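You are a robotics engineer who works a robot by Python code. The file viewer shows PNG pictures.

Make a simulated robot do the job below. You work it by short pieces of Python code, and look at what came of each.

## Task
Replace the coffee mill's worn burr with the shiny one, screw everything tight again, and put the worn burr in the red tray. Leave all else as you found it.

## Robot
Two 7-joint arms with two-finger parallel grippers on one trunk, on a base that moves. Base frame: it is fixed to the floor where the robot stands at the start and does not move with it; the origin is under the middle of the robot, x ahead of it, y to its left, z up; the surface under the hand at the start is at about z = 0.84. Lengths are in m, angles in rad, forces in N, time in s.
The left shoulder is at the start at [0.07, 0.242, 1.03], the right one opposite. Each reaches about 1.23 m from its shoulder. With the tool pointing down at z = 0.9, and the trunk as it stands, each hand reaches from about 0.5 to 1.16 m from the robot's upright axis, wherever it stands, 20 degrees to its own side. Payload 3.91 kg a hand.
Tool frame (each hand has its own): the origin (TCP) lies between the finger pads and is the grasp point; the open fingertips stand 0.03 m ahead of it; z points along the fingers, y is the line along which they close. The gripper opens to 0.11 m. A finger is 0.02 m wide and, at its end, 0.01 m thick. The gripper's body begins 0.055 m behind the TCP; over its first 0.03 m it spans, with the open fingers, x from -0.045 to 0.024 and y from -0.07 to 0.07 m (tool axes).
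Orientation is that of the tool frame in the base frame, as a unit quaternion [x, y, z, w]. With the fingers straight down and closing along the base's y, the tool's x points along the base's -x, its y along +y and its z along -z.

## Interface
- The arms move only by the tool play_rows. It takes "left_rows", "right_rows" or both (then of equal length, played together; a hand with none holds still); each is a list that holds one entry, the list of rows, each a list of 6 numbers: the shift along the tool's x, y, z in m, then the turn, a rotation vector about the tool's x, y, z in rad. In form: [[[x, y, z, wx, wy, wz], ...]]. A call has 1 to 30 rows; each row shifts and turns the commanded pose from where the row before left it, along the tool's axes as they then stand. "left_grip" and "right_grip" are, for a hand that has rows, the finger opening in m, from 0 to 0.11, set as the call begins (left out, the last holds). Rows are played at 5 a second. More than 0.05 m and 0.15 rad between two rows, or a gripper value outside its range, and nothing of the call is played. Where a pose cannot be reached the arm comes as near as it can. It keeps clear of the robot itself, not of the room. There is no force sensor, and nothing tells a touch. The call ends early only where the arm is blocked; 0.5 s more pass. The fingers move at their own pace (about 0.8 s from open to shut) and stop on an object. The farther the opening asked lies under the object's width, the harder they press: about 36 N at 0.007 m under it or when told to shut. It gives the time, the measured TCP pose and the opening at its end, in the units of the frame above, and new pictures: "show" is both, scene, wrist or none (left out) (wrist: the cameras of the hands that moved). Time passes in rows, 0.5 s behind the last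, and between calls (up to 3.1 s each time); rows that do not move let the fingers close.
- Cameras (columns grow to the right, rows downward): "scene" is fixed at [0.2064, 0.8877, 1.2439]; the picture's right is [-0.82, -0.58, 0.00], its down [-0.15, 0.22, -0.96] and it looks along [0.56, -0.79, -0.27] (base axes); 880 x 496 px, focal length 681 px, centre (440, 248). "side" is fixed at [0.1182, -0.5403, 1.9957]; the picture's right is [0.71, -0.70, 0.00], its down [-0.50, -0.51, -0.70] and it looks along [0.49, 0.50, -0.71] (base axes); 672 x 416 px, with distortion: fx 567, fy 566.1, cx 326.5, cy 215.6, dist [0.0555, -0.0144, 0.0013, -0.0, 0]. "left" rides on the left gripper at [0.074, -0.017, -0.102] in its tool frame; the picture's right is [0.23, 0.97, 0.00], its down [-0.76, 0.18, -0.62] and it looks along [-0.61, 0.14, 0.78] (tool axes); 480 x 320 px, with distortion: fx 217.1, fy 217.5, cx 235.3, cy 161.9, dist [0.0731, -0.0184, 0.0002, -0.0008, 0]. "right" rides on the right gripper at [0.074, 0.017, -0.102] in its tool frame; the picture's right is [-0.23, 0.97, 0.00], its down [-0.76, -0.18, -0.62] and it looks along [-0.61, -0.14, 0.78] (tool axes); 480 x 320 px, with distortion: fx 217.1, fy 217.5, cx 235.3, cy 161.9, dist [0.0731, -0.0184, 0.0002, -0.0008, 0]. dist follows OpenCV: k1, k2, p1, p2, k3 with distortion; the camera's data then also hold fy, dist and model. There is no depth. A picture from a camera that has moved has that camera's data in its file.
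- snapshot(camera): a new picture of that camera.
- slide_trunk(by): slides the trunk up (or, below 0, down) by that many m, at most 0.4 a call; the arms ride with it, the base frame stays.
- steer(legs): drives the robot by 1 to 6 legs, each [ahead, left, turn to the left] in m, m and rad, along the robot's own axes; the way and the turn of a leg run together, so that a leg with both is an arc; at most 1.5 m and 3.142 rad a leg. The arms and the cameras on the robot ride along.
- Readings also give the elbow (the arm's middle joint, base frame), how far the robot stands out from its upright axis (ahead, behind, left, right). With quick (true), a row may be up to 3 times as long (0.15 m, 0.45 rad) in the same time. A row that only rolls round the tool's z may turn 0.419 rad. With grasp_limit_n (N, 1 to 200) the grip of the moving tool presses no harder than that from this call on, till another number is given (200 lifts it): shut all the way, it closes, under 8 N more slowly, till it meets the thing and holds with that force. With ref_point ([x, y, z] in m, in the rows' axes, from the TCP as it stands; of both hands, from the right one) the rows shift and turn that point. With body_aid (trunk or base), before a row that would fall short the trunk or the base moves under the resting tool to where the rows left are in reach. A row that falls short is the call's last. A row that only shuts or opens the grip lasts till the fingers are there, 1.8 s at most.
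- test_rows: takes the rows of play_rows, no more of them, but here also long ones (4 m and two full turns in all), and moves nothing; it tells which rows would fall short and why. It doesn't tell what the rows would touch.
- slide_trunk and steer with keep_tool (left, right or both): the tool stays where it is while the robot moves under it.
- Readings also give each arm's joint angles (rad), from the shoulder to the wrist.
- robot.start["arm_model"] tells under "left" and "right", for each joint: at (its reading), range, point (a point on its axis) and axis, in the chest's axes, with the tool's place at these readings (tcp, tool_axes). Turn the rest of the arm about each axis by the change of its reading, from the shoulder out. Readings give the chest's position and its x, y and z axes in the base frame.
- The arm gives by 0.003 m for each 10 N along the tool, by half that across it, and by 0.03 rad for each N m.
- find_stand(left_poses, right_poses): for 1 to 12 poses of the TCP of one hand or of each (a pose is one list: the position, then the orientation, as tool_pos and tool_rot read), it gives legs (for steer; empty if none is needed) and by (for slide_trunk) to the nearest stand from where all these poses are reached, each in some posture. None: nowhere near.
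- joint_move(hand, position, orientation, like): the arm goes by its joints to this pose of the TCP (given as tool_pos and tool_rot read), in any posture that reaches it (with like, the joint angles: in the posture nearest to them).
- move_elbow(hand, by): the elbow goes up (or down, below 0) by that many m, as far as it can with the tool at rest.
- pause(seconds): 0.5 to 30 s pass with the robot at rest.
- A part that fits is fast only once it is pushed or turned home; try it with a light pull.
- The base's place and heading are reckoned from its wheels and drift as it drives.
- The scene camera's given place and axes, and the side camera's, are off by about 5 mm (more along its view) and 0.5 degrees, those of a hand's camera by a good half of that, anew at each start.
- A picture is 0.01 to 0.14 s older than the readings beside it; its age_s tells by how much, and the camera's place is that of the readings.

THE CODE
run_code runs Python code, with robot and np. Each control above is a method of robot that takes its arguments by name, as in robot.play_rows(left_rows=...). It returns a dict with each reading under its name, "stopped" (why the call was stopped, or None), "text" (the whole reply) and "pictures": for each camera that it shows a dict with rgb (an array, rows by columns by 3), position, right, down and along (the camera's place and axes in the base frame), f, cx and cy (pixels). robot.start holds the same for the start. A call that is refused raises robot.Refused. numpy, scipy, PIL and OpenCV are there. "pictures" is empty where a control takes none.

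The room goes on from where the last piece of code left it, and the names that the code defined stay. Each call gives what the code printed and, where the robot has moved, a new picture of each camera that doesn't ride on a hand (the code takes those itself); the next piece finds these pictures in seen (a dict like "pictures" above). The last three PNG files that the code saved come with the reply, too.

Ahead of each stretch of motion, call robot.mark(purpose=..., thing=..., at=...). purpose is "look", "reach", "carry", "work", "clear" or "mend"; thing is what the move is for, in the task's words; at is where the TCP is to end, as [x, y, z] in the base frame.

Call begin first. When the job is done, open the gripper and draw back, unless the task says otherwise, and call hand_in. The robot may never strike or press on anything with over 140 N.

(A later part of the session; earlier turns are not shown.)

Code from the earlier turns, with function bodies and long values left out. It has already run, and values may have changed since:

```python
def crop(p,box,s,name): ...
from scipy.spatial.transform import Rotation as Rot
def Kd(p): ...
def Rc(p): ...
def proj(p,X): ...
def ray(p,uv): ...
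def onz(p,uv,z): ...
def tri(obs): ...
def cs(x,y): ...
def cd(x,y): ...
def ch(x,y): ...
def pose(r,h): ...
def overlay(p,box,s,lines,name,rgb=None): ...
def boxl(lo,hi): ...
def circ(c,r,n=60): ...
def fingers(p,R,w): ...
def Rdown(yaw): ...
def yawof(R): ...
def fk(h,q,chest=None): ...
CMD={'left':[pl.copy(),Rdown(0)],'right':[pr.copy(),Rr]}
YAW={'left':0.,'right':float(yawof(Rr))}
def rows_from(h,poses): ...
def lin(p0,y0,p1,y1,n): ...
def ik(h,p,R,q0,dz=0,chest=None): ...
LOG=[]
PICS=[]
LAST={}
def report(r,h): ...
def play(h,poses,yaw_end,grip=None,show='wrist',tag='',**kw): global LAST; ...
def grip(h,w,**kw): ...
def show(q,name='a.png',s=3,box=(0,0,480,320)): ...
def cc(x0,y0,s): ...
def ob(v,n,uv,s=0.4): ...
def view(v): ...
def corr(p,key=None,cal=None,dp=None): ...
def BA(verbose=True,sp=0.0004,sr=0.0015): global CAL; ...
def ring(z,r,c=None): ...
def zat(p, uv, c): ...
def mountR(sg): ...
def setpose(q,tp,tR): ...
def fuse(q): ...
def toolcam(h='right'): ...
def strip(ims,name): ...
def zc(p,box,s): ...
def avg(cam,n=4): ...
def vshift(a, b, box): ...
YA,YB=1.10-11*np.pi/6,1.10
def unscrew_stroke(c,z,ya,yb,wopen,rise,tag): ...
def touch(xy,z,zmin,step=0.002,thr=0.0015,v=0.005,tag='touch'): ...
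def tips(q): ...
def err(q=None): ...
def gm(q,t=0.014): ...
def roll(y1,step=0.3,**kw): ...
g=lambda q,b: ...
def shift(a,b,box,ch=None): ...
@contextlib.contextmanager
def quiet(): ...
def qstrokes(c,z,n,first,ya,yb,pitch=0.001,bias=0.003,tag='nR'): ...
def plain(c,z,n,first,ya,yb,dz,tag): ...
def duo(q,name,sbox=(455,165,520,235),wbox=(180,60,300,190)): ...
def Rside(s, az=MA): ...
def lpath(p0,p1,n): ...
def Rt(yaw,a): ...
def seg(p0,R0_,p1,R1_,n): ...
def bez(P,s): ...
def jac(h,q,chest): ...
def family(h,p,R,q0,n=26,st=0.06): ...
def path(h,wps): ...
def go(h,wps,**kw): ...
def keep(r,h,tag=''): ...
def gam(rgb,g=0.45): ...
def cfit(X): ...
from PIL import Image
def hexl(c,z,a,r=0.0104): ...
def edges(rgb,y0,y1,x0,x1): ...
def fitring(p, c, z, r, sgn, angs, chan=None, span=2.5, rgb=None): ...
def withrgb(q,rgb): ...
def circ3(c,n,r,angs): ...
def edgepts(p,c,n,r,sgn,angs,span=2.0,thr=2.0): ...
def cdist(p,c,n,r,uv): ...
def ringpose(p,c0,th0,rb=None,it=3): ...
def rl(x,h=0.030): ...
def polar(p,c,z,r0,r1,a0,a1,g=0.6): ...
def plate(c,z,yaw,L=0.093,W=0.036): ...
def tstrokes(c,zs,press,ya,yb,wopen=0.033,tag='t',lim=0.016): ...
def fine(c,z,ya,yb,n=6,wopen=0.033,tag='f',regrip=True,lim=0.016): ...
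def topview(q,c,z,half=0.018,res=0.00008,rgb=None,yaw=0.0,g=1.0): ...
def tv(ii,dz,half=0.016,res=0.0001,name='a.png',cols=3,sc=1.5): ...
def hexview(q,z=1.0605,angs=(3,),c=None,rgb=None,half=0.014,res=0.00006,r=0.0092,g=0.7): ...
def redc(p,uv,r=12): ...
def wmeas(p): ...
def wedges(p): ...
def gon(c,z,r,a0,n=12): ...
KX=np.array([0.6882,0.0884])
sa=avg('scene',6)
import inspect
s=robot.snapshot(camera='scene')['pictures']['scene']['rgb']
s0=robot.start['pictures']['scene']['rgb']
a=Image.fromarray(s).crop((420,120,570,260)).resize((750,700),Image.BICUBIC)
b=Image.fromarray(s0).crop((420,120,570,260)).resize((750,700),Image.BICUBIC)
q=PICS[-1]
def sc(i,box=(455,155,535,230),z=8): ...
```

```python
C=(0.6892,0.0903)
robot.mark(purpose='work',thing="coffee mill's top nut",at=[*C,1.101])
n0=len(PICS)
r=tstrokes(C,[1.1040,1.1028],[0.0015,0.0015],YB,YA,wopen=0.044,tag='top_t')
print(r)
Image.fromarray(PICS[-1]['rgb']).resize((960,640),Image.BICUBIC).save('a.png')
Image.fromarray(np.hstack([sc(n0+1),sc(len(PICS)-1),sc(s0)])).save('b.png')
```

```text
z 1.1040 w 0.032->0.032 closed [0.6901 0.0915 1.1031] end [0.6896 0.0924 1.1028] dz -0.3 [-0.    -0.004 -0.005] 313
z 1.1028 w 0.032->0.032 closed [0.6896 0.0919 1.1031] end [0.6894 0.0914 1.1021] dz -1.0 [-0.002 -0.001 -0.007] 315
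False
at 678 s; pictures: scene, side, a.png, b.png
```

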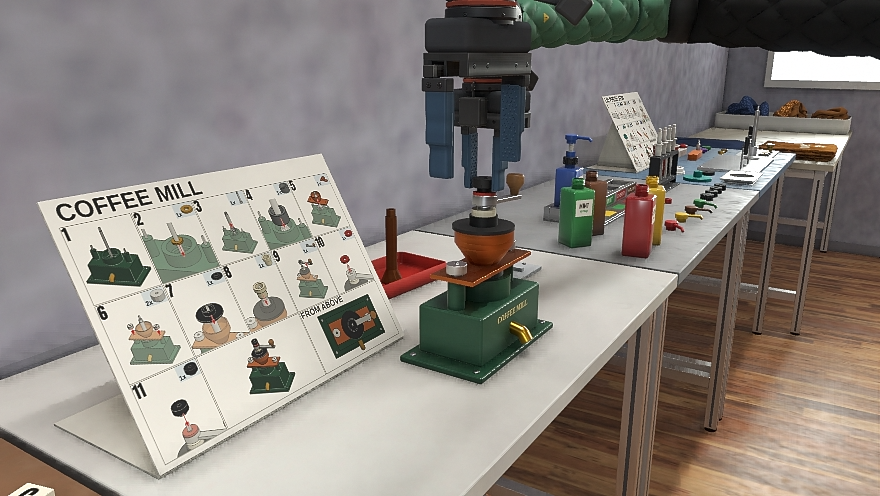

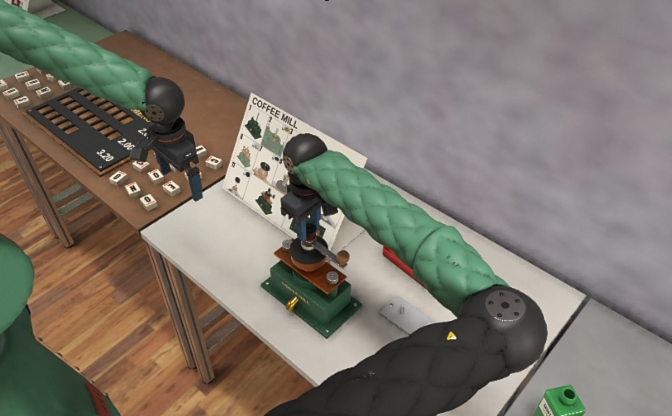

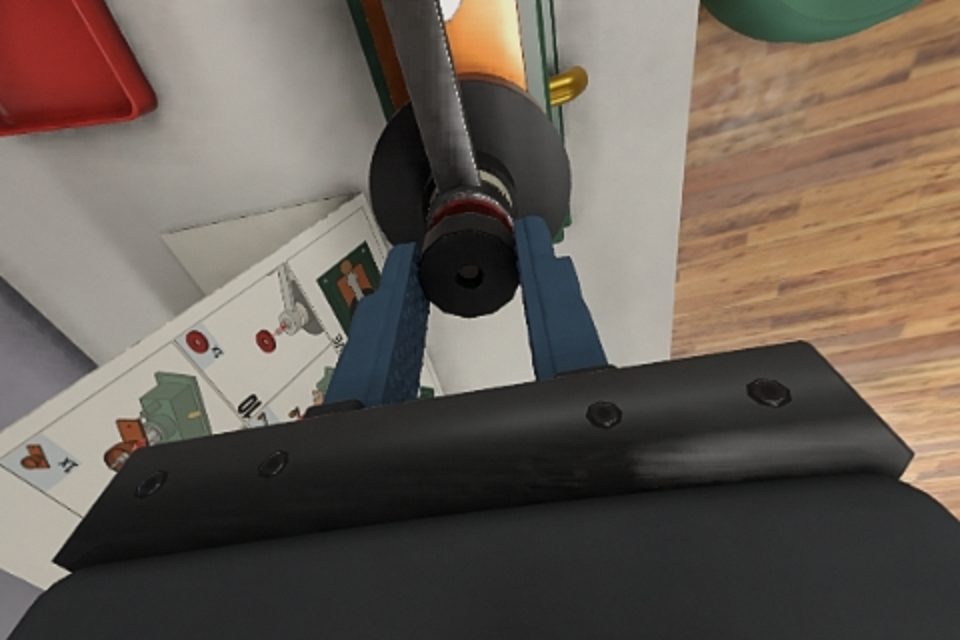

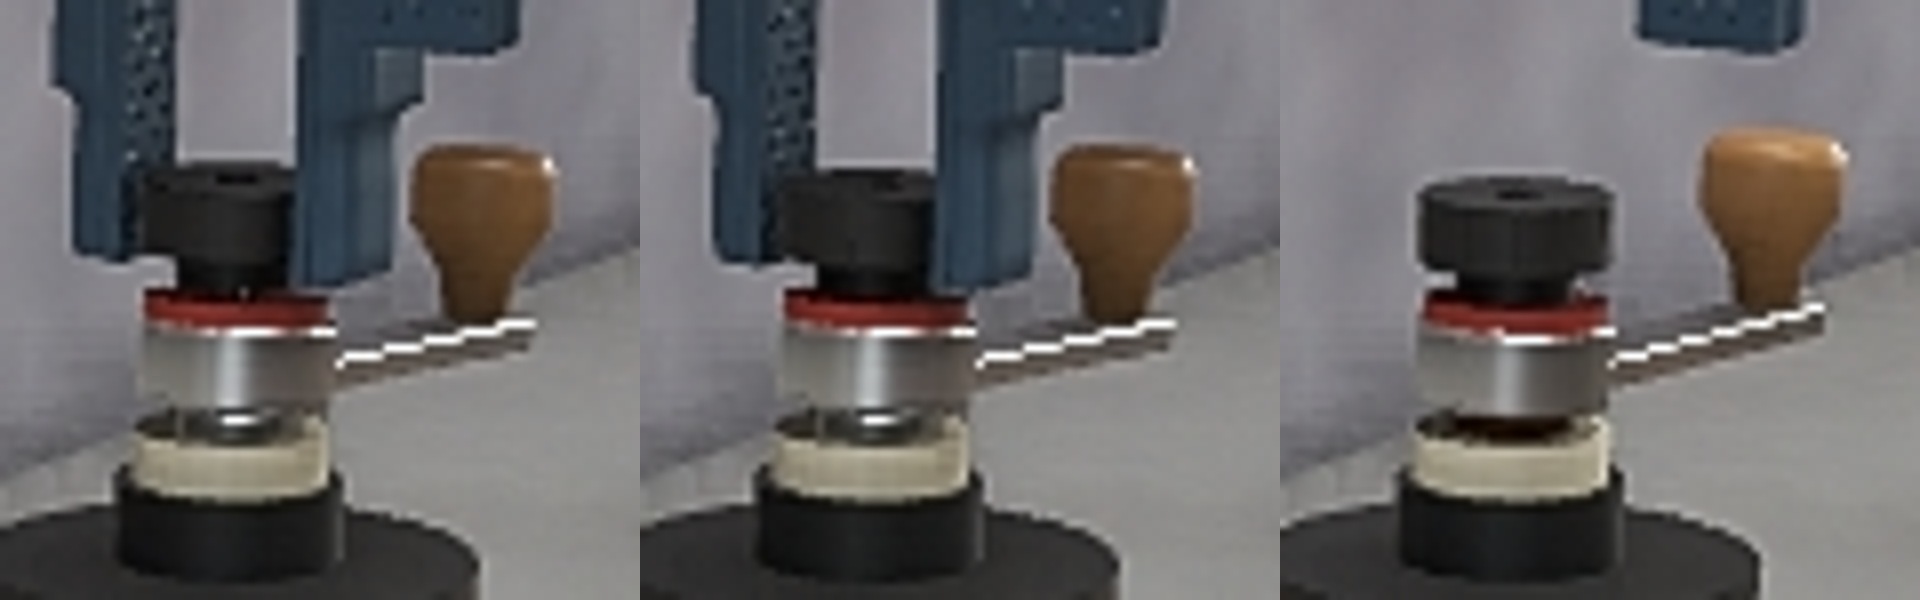

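```python
robot.mark(purpose='work',thing="coffee mill's top nut",at=[*C,1.100])
n0=len(PICS)
r=tstrokes(C,[1.1016],[0.0015],YB,YA,wopen=0.044,tag='top_t')
print(r)
Image.fromarray(PICS[-1]['rgb']).resize((960,640),Image.BICUBIC).save('a.png')
Image.fromarray(np.hstack([sc(n0-1),sc(len(PICS)-1),sc(s0)])).save('b.png')
```

```text
z 1.1016 w 0.0318->0.0318 closed [0.6898 0.0911 1.1009] end [0.6888 0.0917 1.0997] dz -1.2 [-0.001  0.002 -0.008] 317
False
at 687 s; pictures: scene, side, a.png, b.png
```

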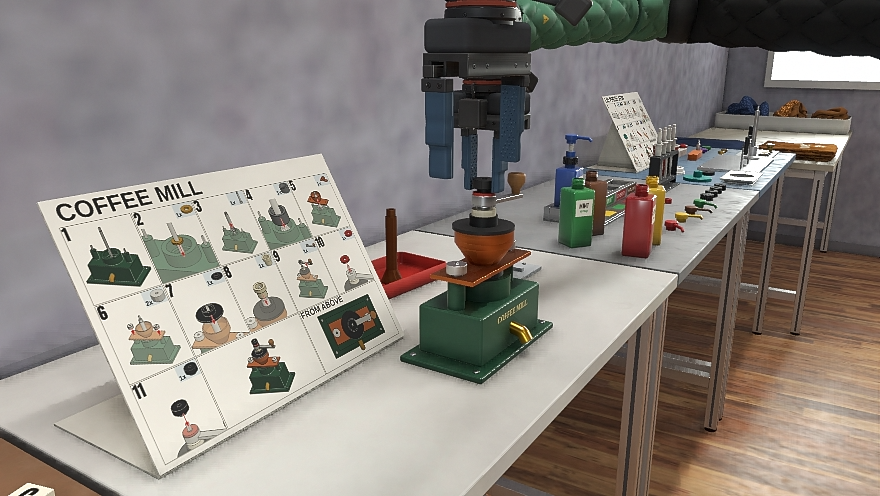

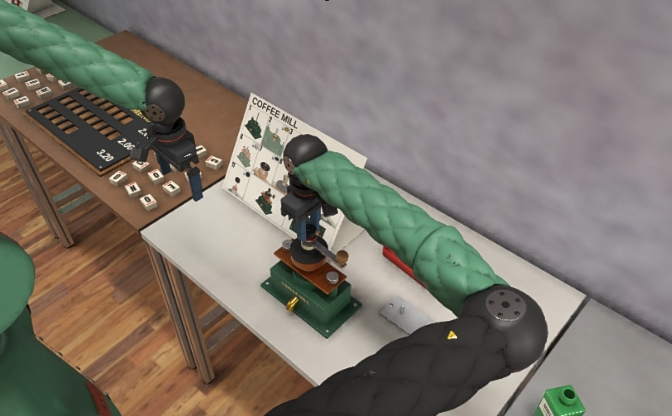

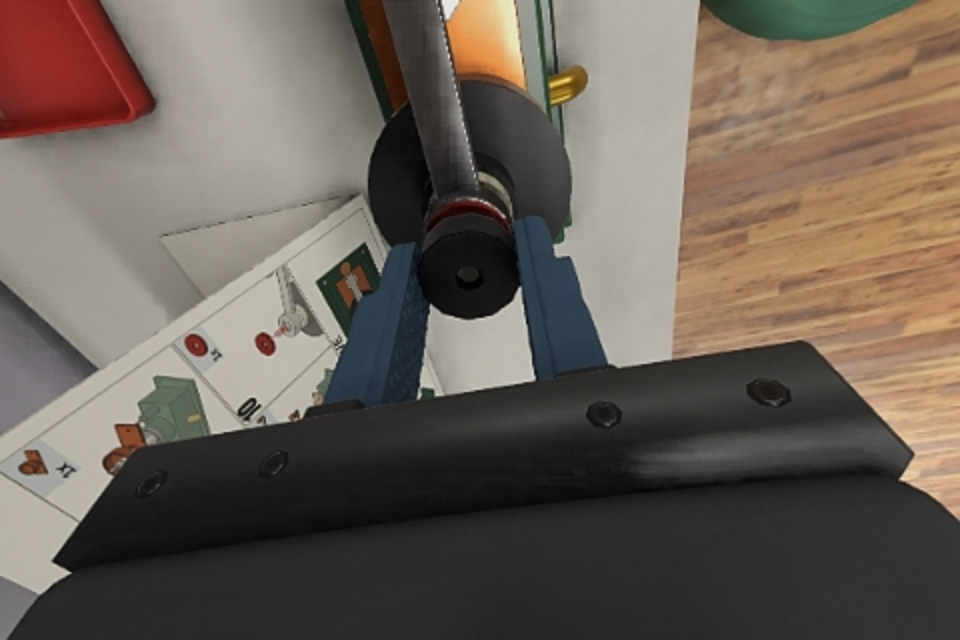

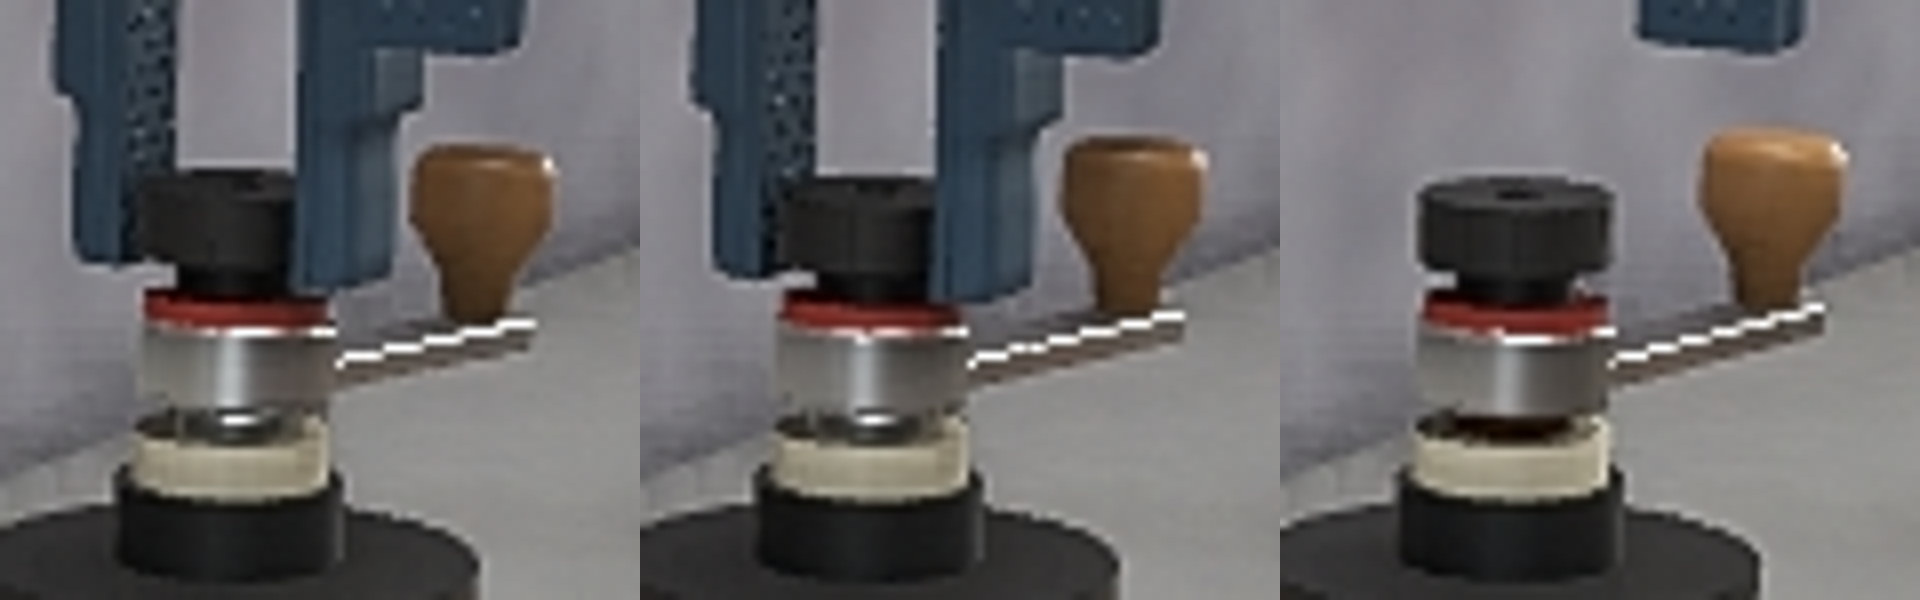

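```python
robot.mark(purpose='work',thing="coffee mill's top nut",at=[*C,1.100])
n0=len(PICS)
r=fine((0.6890,0.0903),1.1003,YB,YB-0.4*8,n=8,wopen=0.044,tag='top_f',lim=0.009)
print(r)
Image.fromarray(PICS[-1]['rgb']).resize((960,640),Image.BICUBIC).save('a.png')
Image.fromarray(np.hstack([sc(n0),sc(len(PICS)-1),sc(s0)])).save('b.png')
```

```text
closed 0.0319 318
yaw 0.700 w 0.0319 [0.6907 0.0913 1.1007] [-0.002  0.004  0.   ] 319
yaw 0.300 w 0.0319 [0.69   0.0914 1.101 ] [-0.001  0.005 -0.   ] 320
yaw -0.100 w 0.0319 [0.6903 0.0903 1.1003] [-0.001  0.001 -0.005] 321
yaw -0.500 w 0.0319 [0.6906 0.0898 1.1004] [-0.001 -0.    -0.001] 322
yaw -0.900 w 0.0319 [0.6899 0.0891 1.1005] [ 0.001 -0.002  0.003] 323
yaw -1.300 w 0.0326 [0.689  0.0928 1.0999] [-0.004  0.002  0.009] 324
resists
True
at 696 s; pictures: scene, side, a.png, b.png
```

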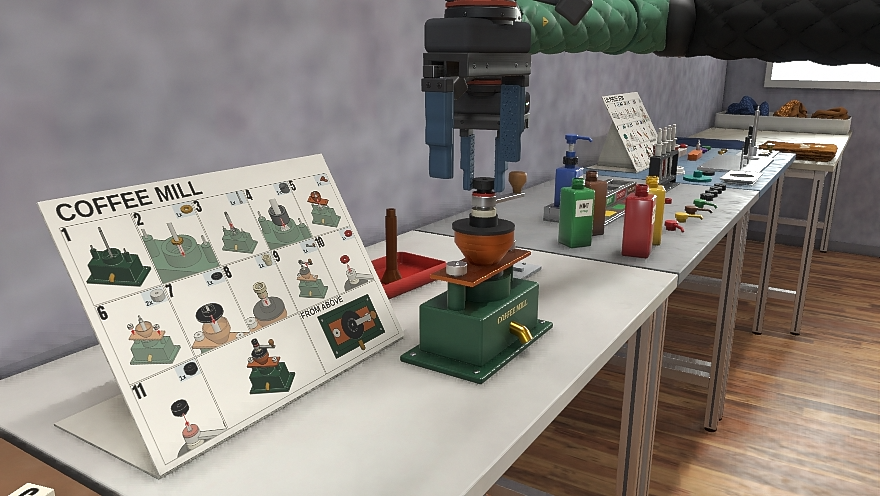

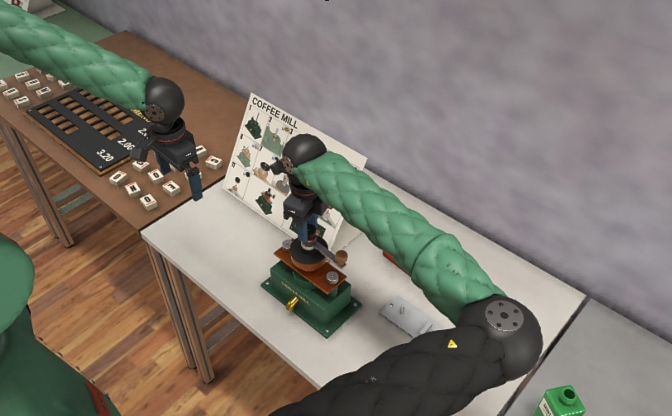

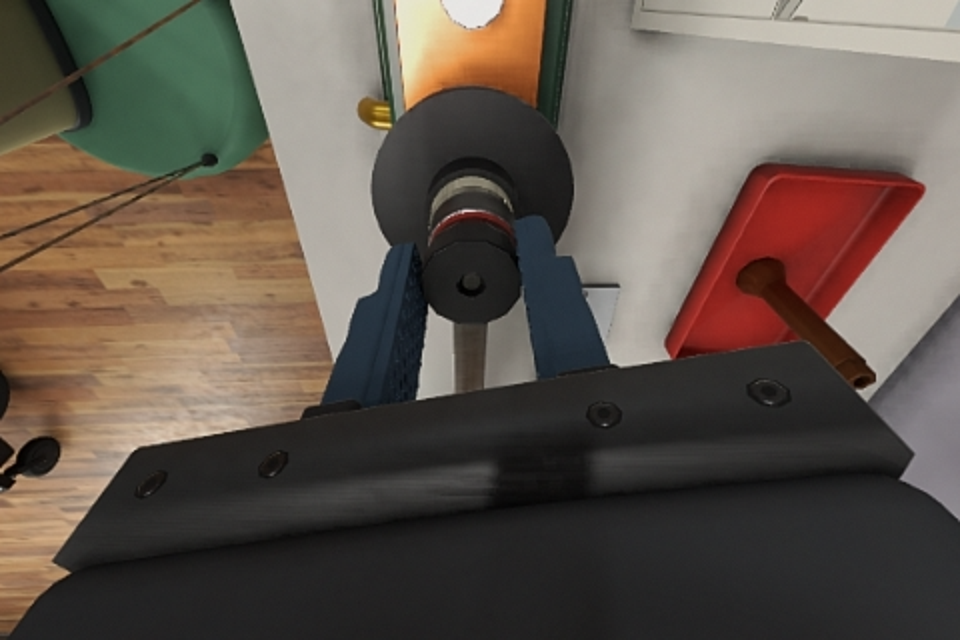

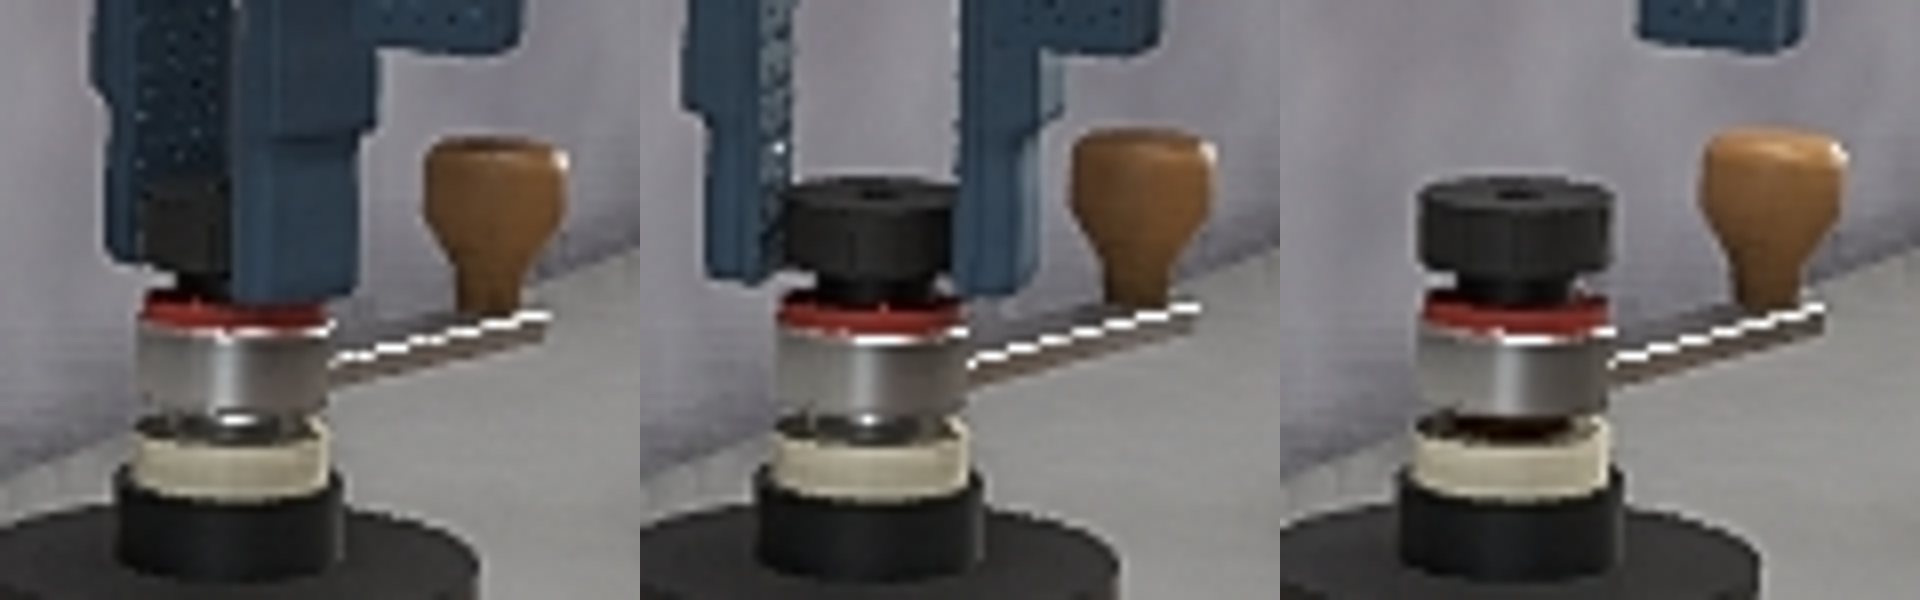

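```python
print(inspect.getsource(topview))
tv([4,5,321,322,323,324],0.0135,half=0.024,res=0.00015,name='a.png',cols=3,sc=1.6)
for i in (4,5,6,7,8,9,10,11,12,13,14,15,16):
    q=PICS[i];R=q['tR'];Rc=q['cmd'][1]
    x=Rc.apply([0,1,0]);print(i,q['tag'],'yaw',np.round(np.arctan2(-x[0],x[1]),3),np.round((R*Rc.inv()).as_rotvec(),3),q['w'])
```

```text
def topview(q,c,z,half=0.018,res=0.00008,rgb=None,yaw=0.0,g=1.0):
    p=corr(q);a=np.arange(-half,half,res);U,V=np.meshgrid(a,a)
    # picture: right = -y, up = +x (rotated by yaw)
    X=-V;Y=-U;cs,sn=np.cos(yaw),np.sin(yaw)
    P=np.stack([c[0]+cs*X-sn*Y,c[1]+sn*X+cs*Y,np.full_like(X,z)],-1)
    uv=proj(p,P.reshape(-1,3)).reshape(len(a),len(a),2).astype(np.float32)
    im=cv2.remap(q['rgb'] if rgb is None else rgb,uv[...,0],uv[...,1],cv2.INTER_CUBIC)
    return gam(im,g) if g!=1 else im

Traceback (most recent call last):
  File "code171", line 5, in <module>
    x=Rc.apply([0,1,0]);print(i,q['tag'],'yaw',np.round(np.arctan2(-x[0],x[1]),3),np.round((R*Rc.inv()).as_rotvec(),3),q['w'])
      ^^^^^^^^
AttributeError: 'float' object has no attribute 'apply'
at 696 s; pictures: a.png
```

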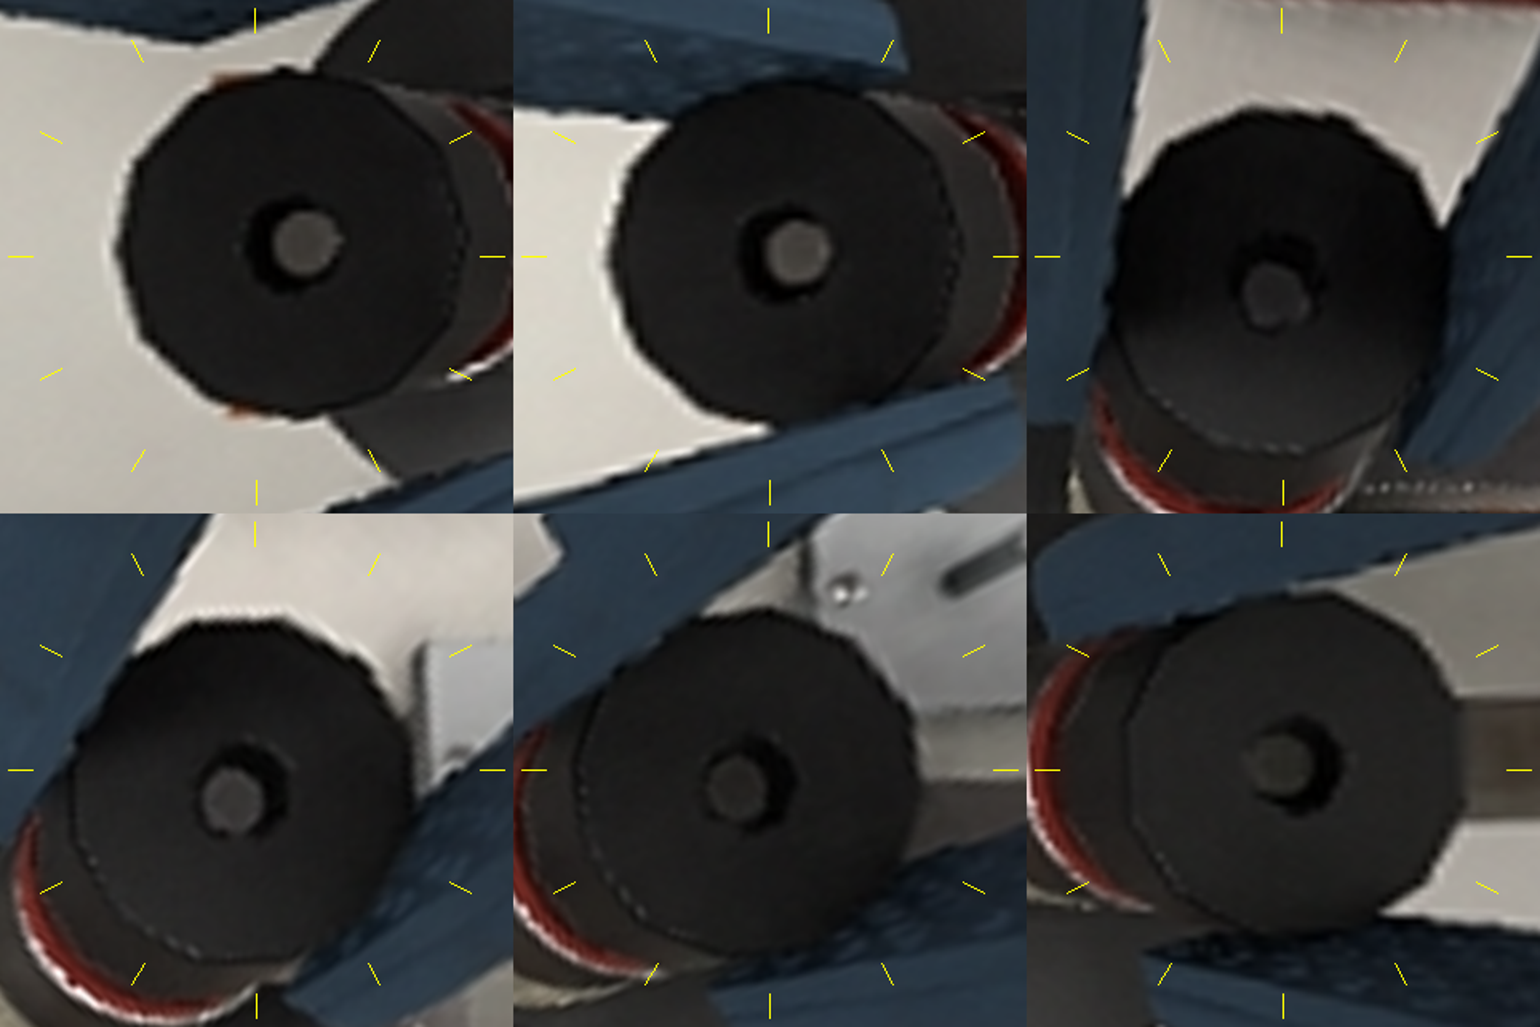

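```python
robot.mark(purpose='work',thing="coffee mill's top nut",at=[0.689,0.0903,1.100])
with quiet(): go('right',[(None,-1.60)],show='both',tag='top_f2')
b=PICS[-1];print(LAST['right_width'],b['tp'],np.round((b['tR']*Rdown(-1.60).inv()).as_rotvec(),3),len(PICS)-1)
tv([323,324,len(PICS)-1],0.0135,half=0.024,res=0.00015,name='a.png',cols=3,sc=1.6)
Image.fromarray(np.hstack([sc(324),sc(len(PICS)-1),sc(s0)])).save('b.png')
```

```text
t=696.4 right pos [0.6879 0.0899 1.0995] err_mm [-1.3 -0.4 -0.6] yawcmd -1.600 roterr [-0.004  0.001  0.018] w 0.0322 j7 -0.096 stop None
pic 325 top_f2

Traceback (most recent call last):
  File "code61", line 13, in go
    ps,y,a=path(h,wps);TILT[h]=a;return play(h,ps,y,**kw)
                                        ~~~~^^^^^^^^^^^^^
  File "code7", line 26, in play
    YAW[h]=yaw_end; report(r,h); keep(r,h,tag); return r
                                 ~~~~^^^^^^^^^
  File "code61", line 17, in keep
    fuse(q);q['Rcmd']=CMD[h][1];print('   fused',q['tp'],'err',np.round((q['tp']-q['cmd'][0])*1e3,1),np.round((q['tR']*CMD[h][1].inv()).as_rotvec(),3))
    ~~~~^^^
  File "code15", line 11, in fuse
    q['raw']=(q['tp'],q['tR'],q['position'],Rc(q));mp,mR=MNT[q['h']]
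                                            ~~^^^
TypeError: 'float' object is not callable
at 696 s; pictures: scene, side
```

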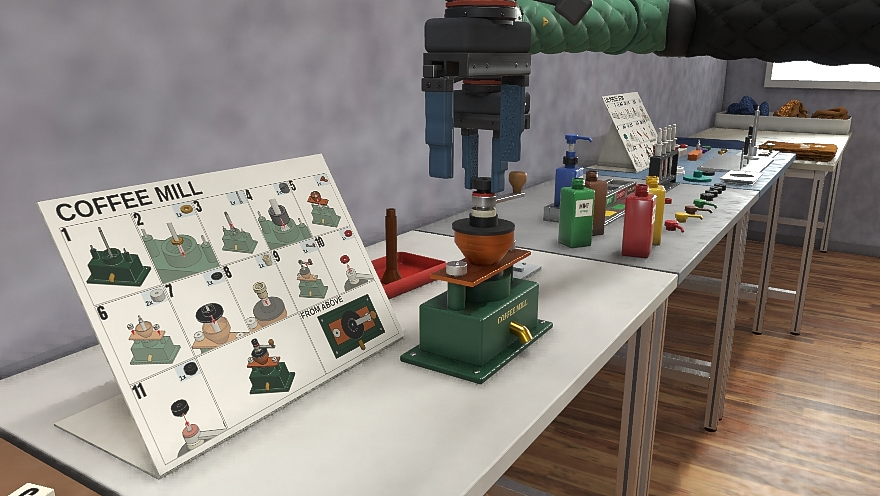

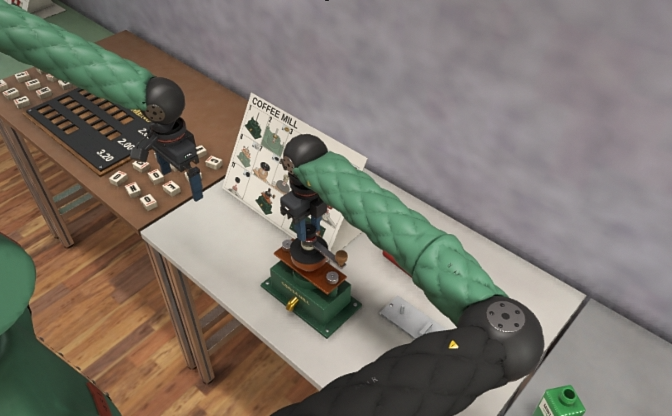

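```python
import linecache
L=linecache.getlines('code3');i=[k for k,l in enumerate(L) if l.startswith('def Rc')][0]
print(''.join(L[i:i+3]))
def Rc(p): return np.array([p['right'],p['down'],p['along']],float)
b=PICS[-1];fuse(b);b['Rcmd']=CMD['right'][1]
print(LAST['right_width'],b['tp'],np.round((b['tR']*Rdown(-1.60).inv()).as_rotvec(),3),len(PICS)-1,YAW)
tv([323,324,325],0.0135,half=0.024,res=0.00015,name='a.png',cols=3,sc=1.6)
Image.fromarray(np.hstack([sc(324),sc(325),sc(s0)])).save('b.png')
```

```text
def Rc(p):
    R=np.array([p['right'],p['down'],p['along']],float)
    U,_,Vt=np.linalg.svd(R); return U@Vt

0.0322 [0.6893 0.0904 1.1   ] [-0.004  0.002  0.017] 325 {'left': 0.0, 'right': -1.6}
at 696 s; pictures: a.png, b.png
```

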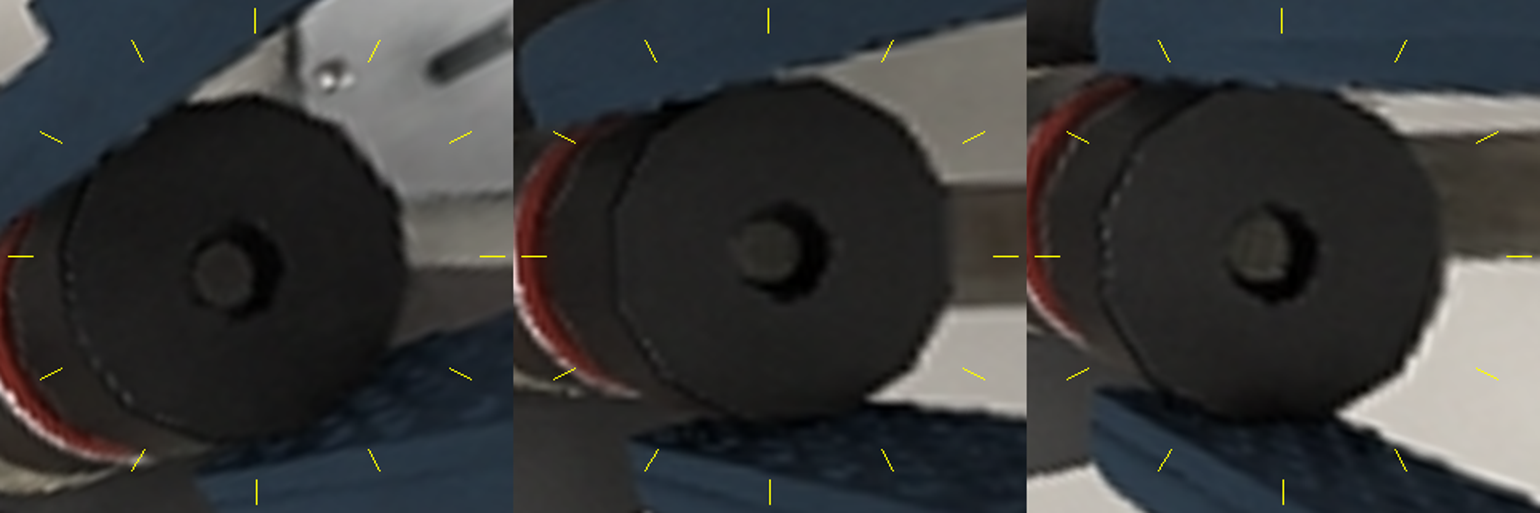

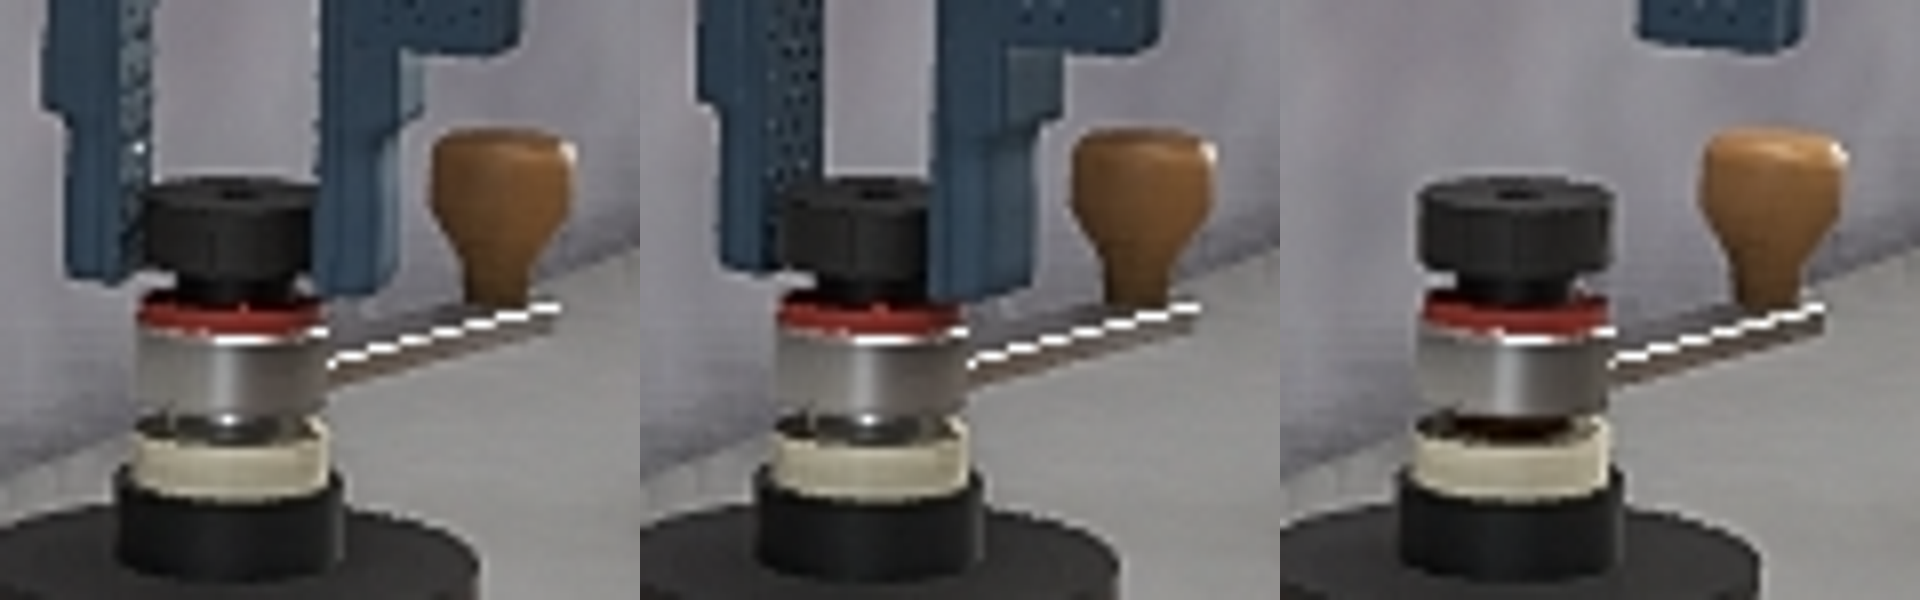

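```python
def Rc(p):
    R=np.array([p['right'],p['down'],p['along']],float)
    U,_,Vt=np.linalg.svd(R); return U@Vt
s=robot.snapshot(camera='scene')['pictures']['scene']['rgb']
box=(390,230,570,395)
A=sc(s,box,5);B=sc(s0,box,5)
D=np.clip(np.abs(A.astype(int)-B.astype(int))*3,0,255).astype(np.uint8)
Image.fromarray(np.hstack([A,D])).save('a.png')
for t,h,r_,p_,R_ in LOG[:14]:
    if h=='right': print(t,r_['clock'],r_['right_width'],np.round((Rot.from_quat(r_['right_tool_rot'])*R_.inv()).as_rotvec(),3), r_['right_joint angles'][6])
```

```text
A 6.7 0.1102 [ 0.001 -0.003  0.003] -0.946
B 9.9 0.1102 [-0.002 -0.004 -0.003] 1.169
C 12.5 0.06 [-0.001 -0.009 -0.001] 2.731
knob_pre 14.0 0.0501 [-0.001 -0.004  0.001] 2.726
 14.7 0.0402 [-0.001 -0.004  0.001] 2.723
knob_grip 15.5 0.0319 [-0.005 -0.004  0.001] 2.723
k1 16.8 0.0319 [ 0.005 -0.003 -0.001] 1.152
k2 18.1 0.0319 [0.001 0.002 0.001] -0.424
k3 20.0 0.0319 [-0.004 -0.    -0.002] -2.775
 21.0 0.0441 [-0.004 -0.    -0.002] -2.777
k4_open 24.7 0.0441 [ 0.    -0.008  0.001] 2.981
 25.6 0.0319 [-0.001 -0.001  0.004] 2.978
k4 29.8 0.0319 [-0.003 -0.002  0.003] -2.78
 30.3 0.0439 [ 0.    -0.012  0.008] -2.782
at 696 s; pictures: a.png
```

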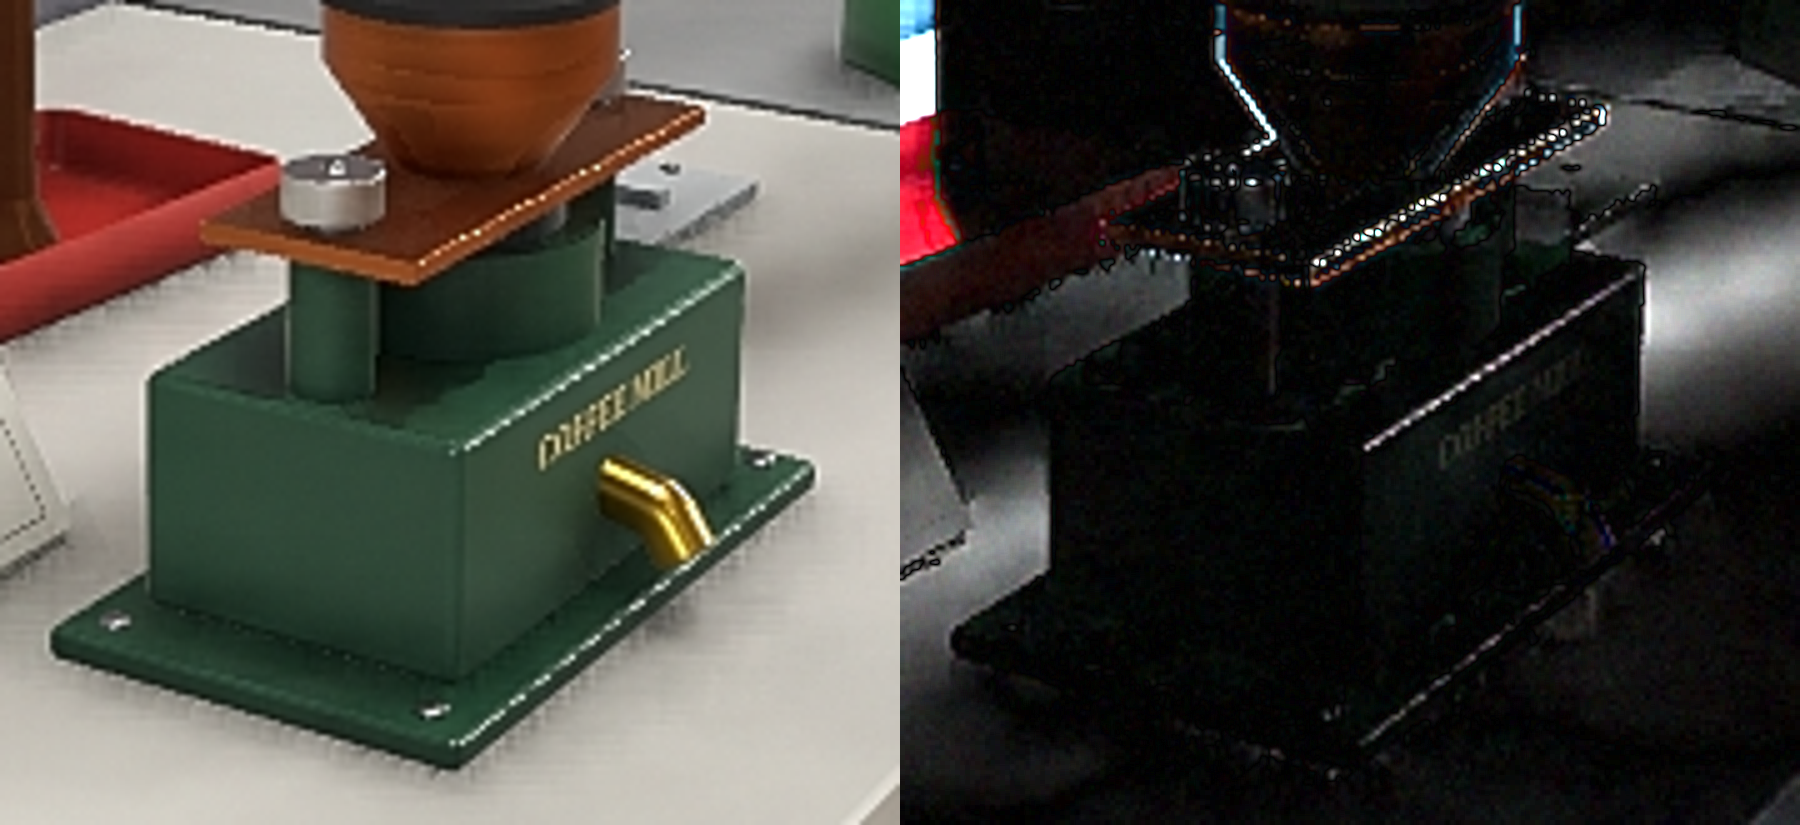

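```python
robot.mark(purpose='work',thing="coffee mill's top nut",at=[0.689,0.0903,1.100])
with quiet(): go('right',[(None,-1.86)],show='both',tag='top_f3')
b=PICS[-1];print(LAST['right_width'],b['tp'],np.round((b['tR']*Rdown(-1.86).inv()).as_rotvec(),3),len(PICS)-1)
tv([324,325,len(PICS)-1],0.0135,half=0.024,res=0.00015,name='a.png',cols=3,sc=1.6)
Image.fromarray(np.hstack([sc(325),sc(len(PICS)-1),sc(s0)])).save('b.png')
```

```text
0.0325 [0.6892 0.093  1.0997] [-0.003 -0.002  0.005] 326
at 697 s; pictures: scene, side, a.png, b.png
```

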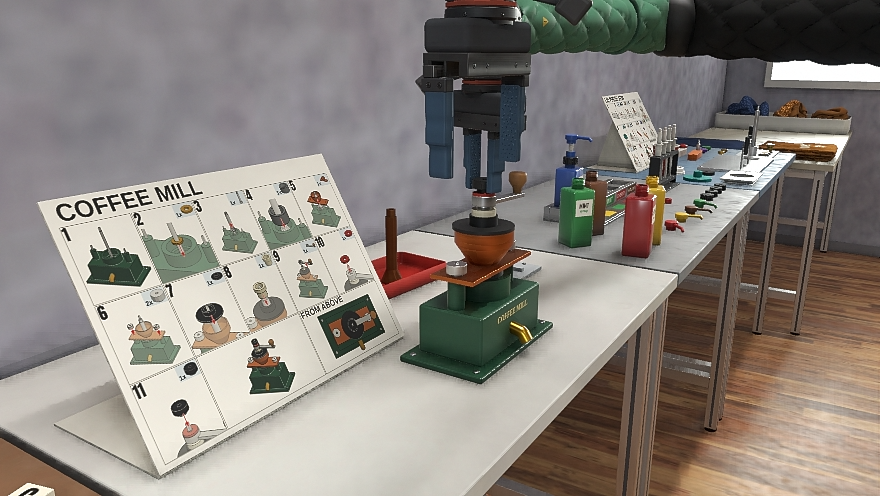

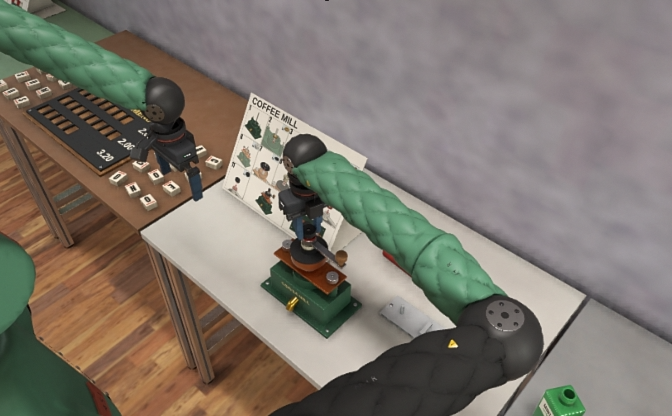

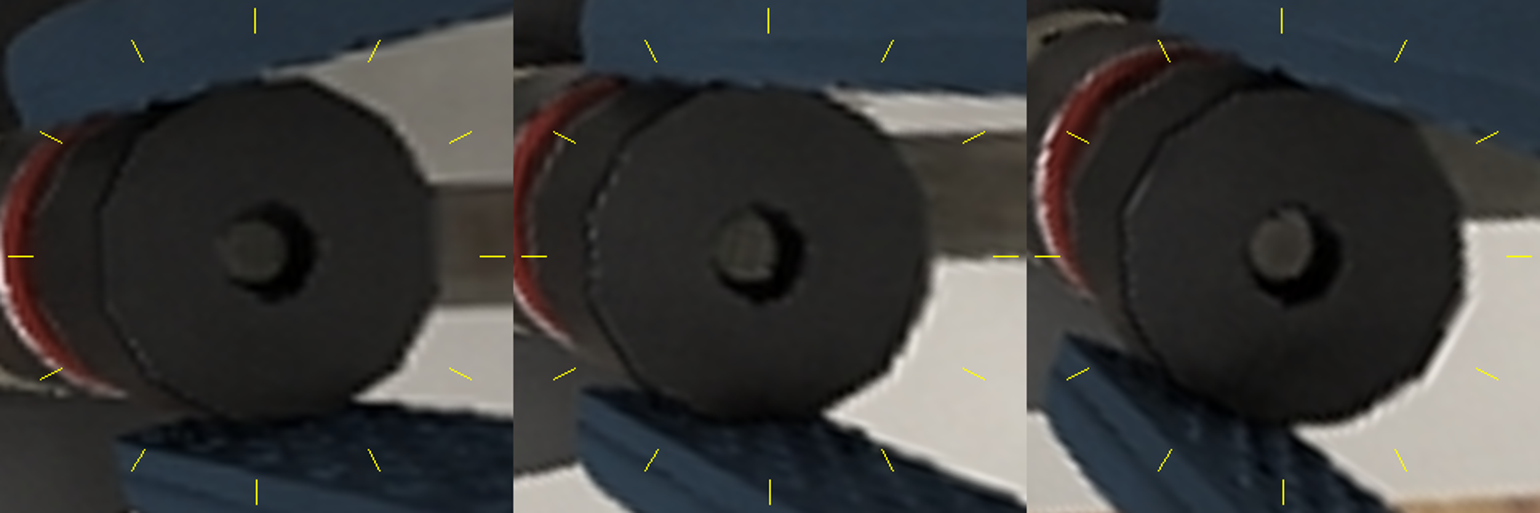

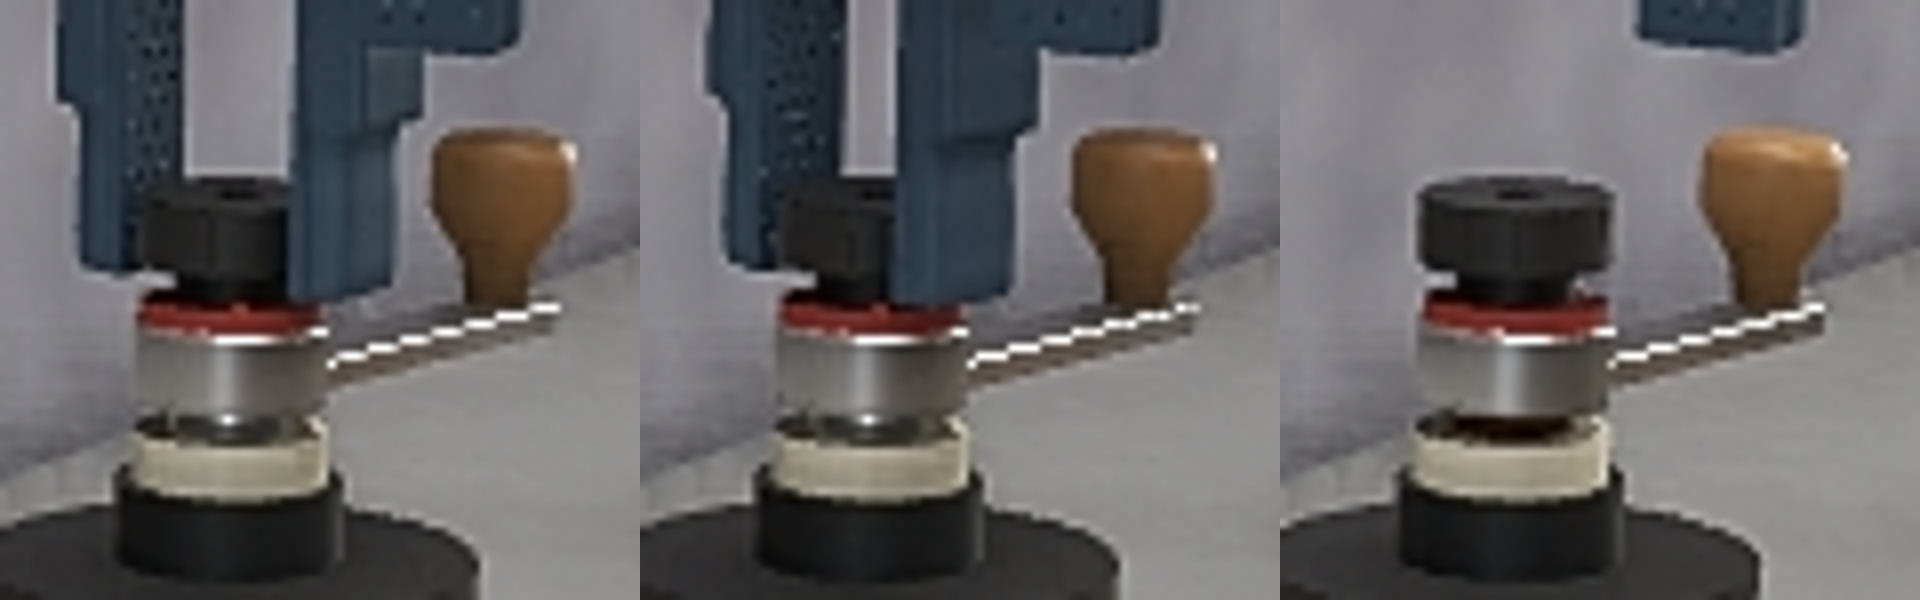

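```python
robot.mark(purpose='clear',thing="coffee mill's top nut",at=[0.60,-0.12,1.19])
with quiet():
    grip('right',0.052,show=None)
go('right',[((0.689,0.0903,1.135),None),((0.68,0.07,1.165),None),((0.60,-0.12,1.19),None)],grip=0.075,show='both',tag='final')
Image.fromarray(PICS[-1]['rgb']).resize((1440,960),Image.BICUBIC).save('a.png')
Image.fromarray(np.hstack([sc(len(PICS)-1,(430,155,550,295),7),sc(s0,(430,155,550,295),7)])).save('b.png')
```

```text
t=700.7 right pos [ 0.5995 -0.1179  1.1908] err_mm [-0.5  2.1  0.8] yawcmd -1.860 roterr [-0.006  0.001 -0.005] w 0.0746 j7 0.124 stop None
pic 327 final
   fused [ 0.5992 -0.118   1.1913] err [-0.8  2.   1.3] [-0.005  0.    -0.005]
at 701 s; pictures: scene, side, a.png, b.png
```

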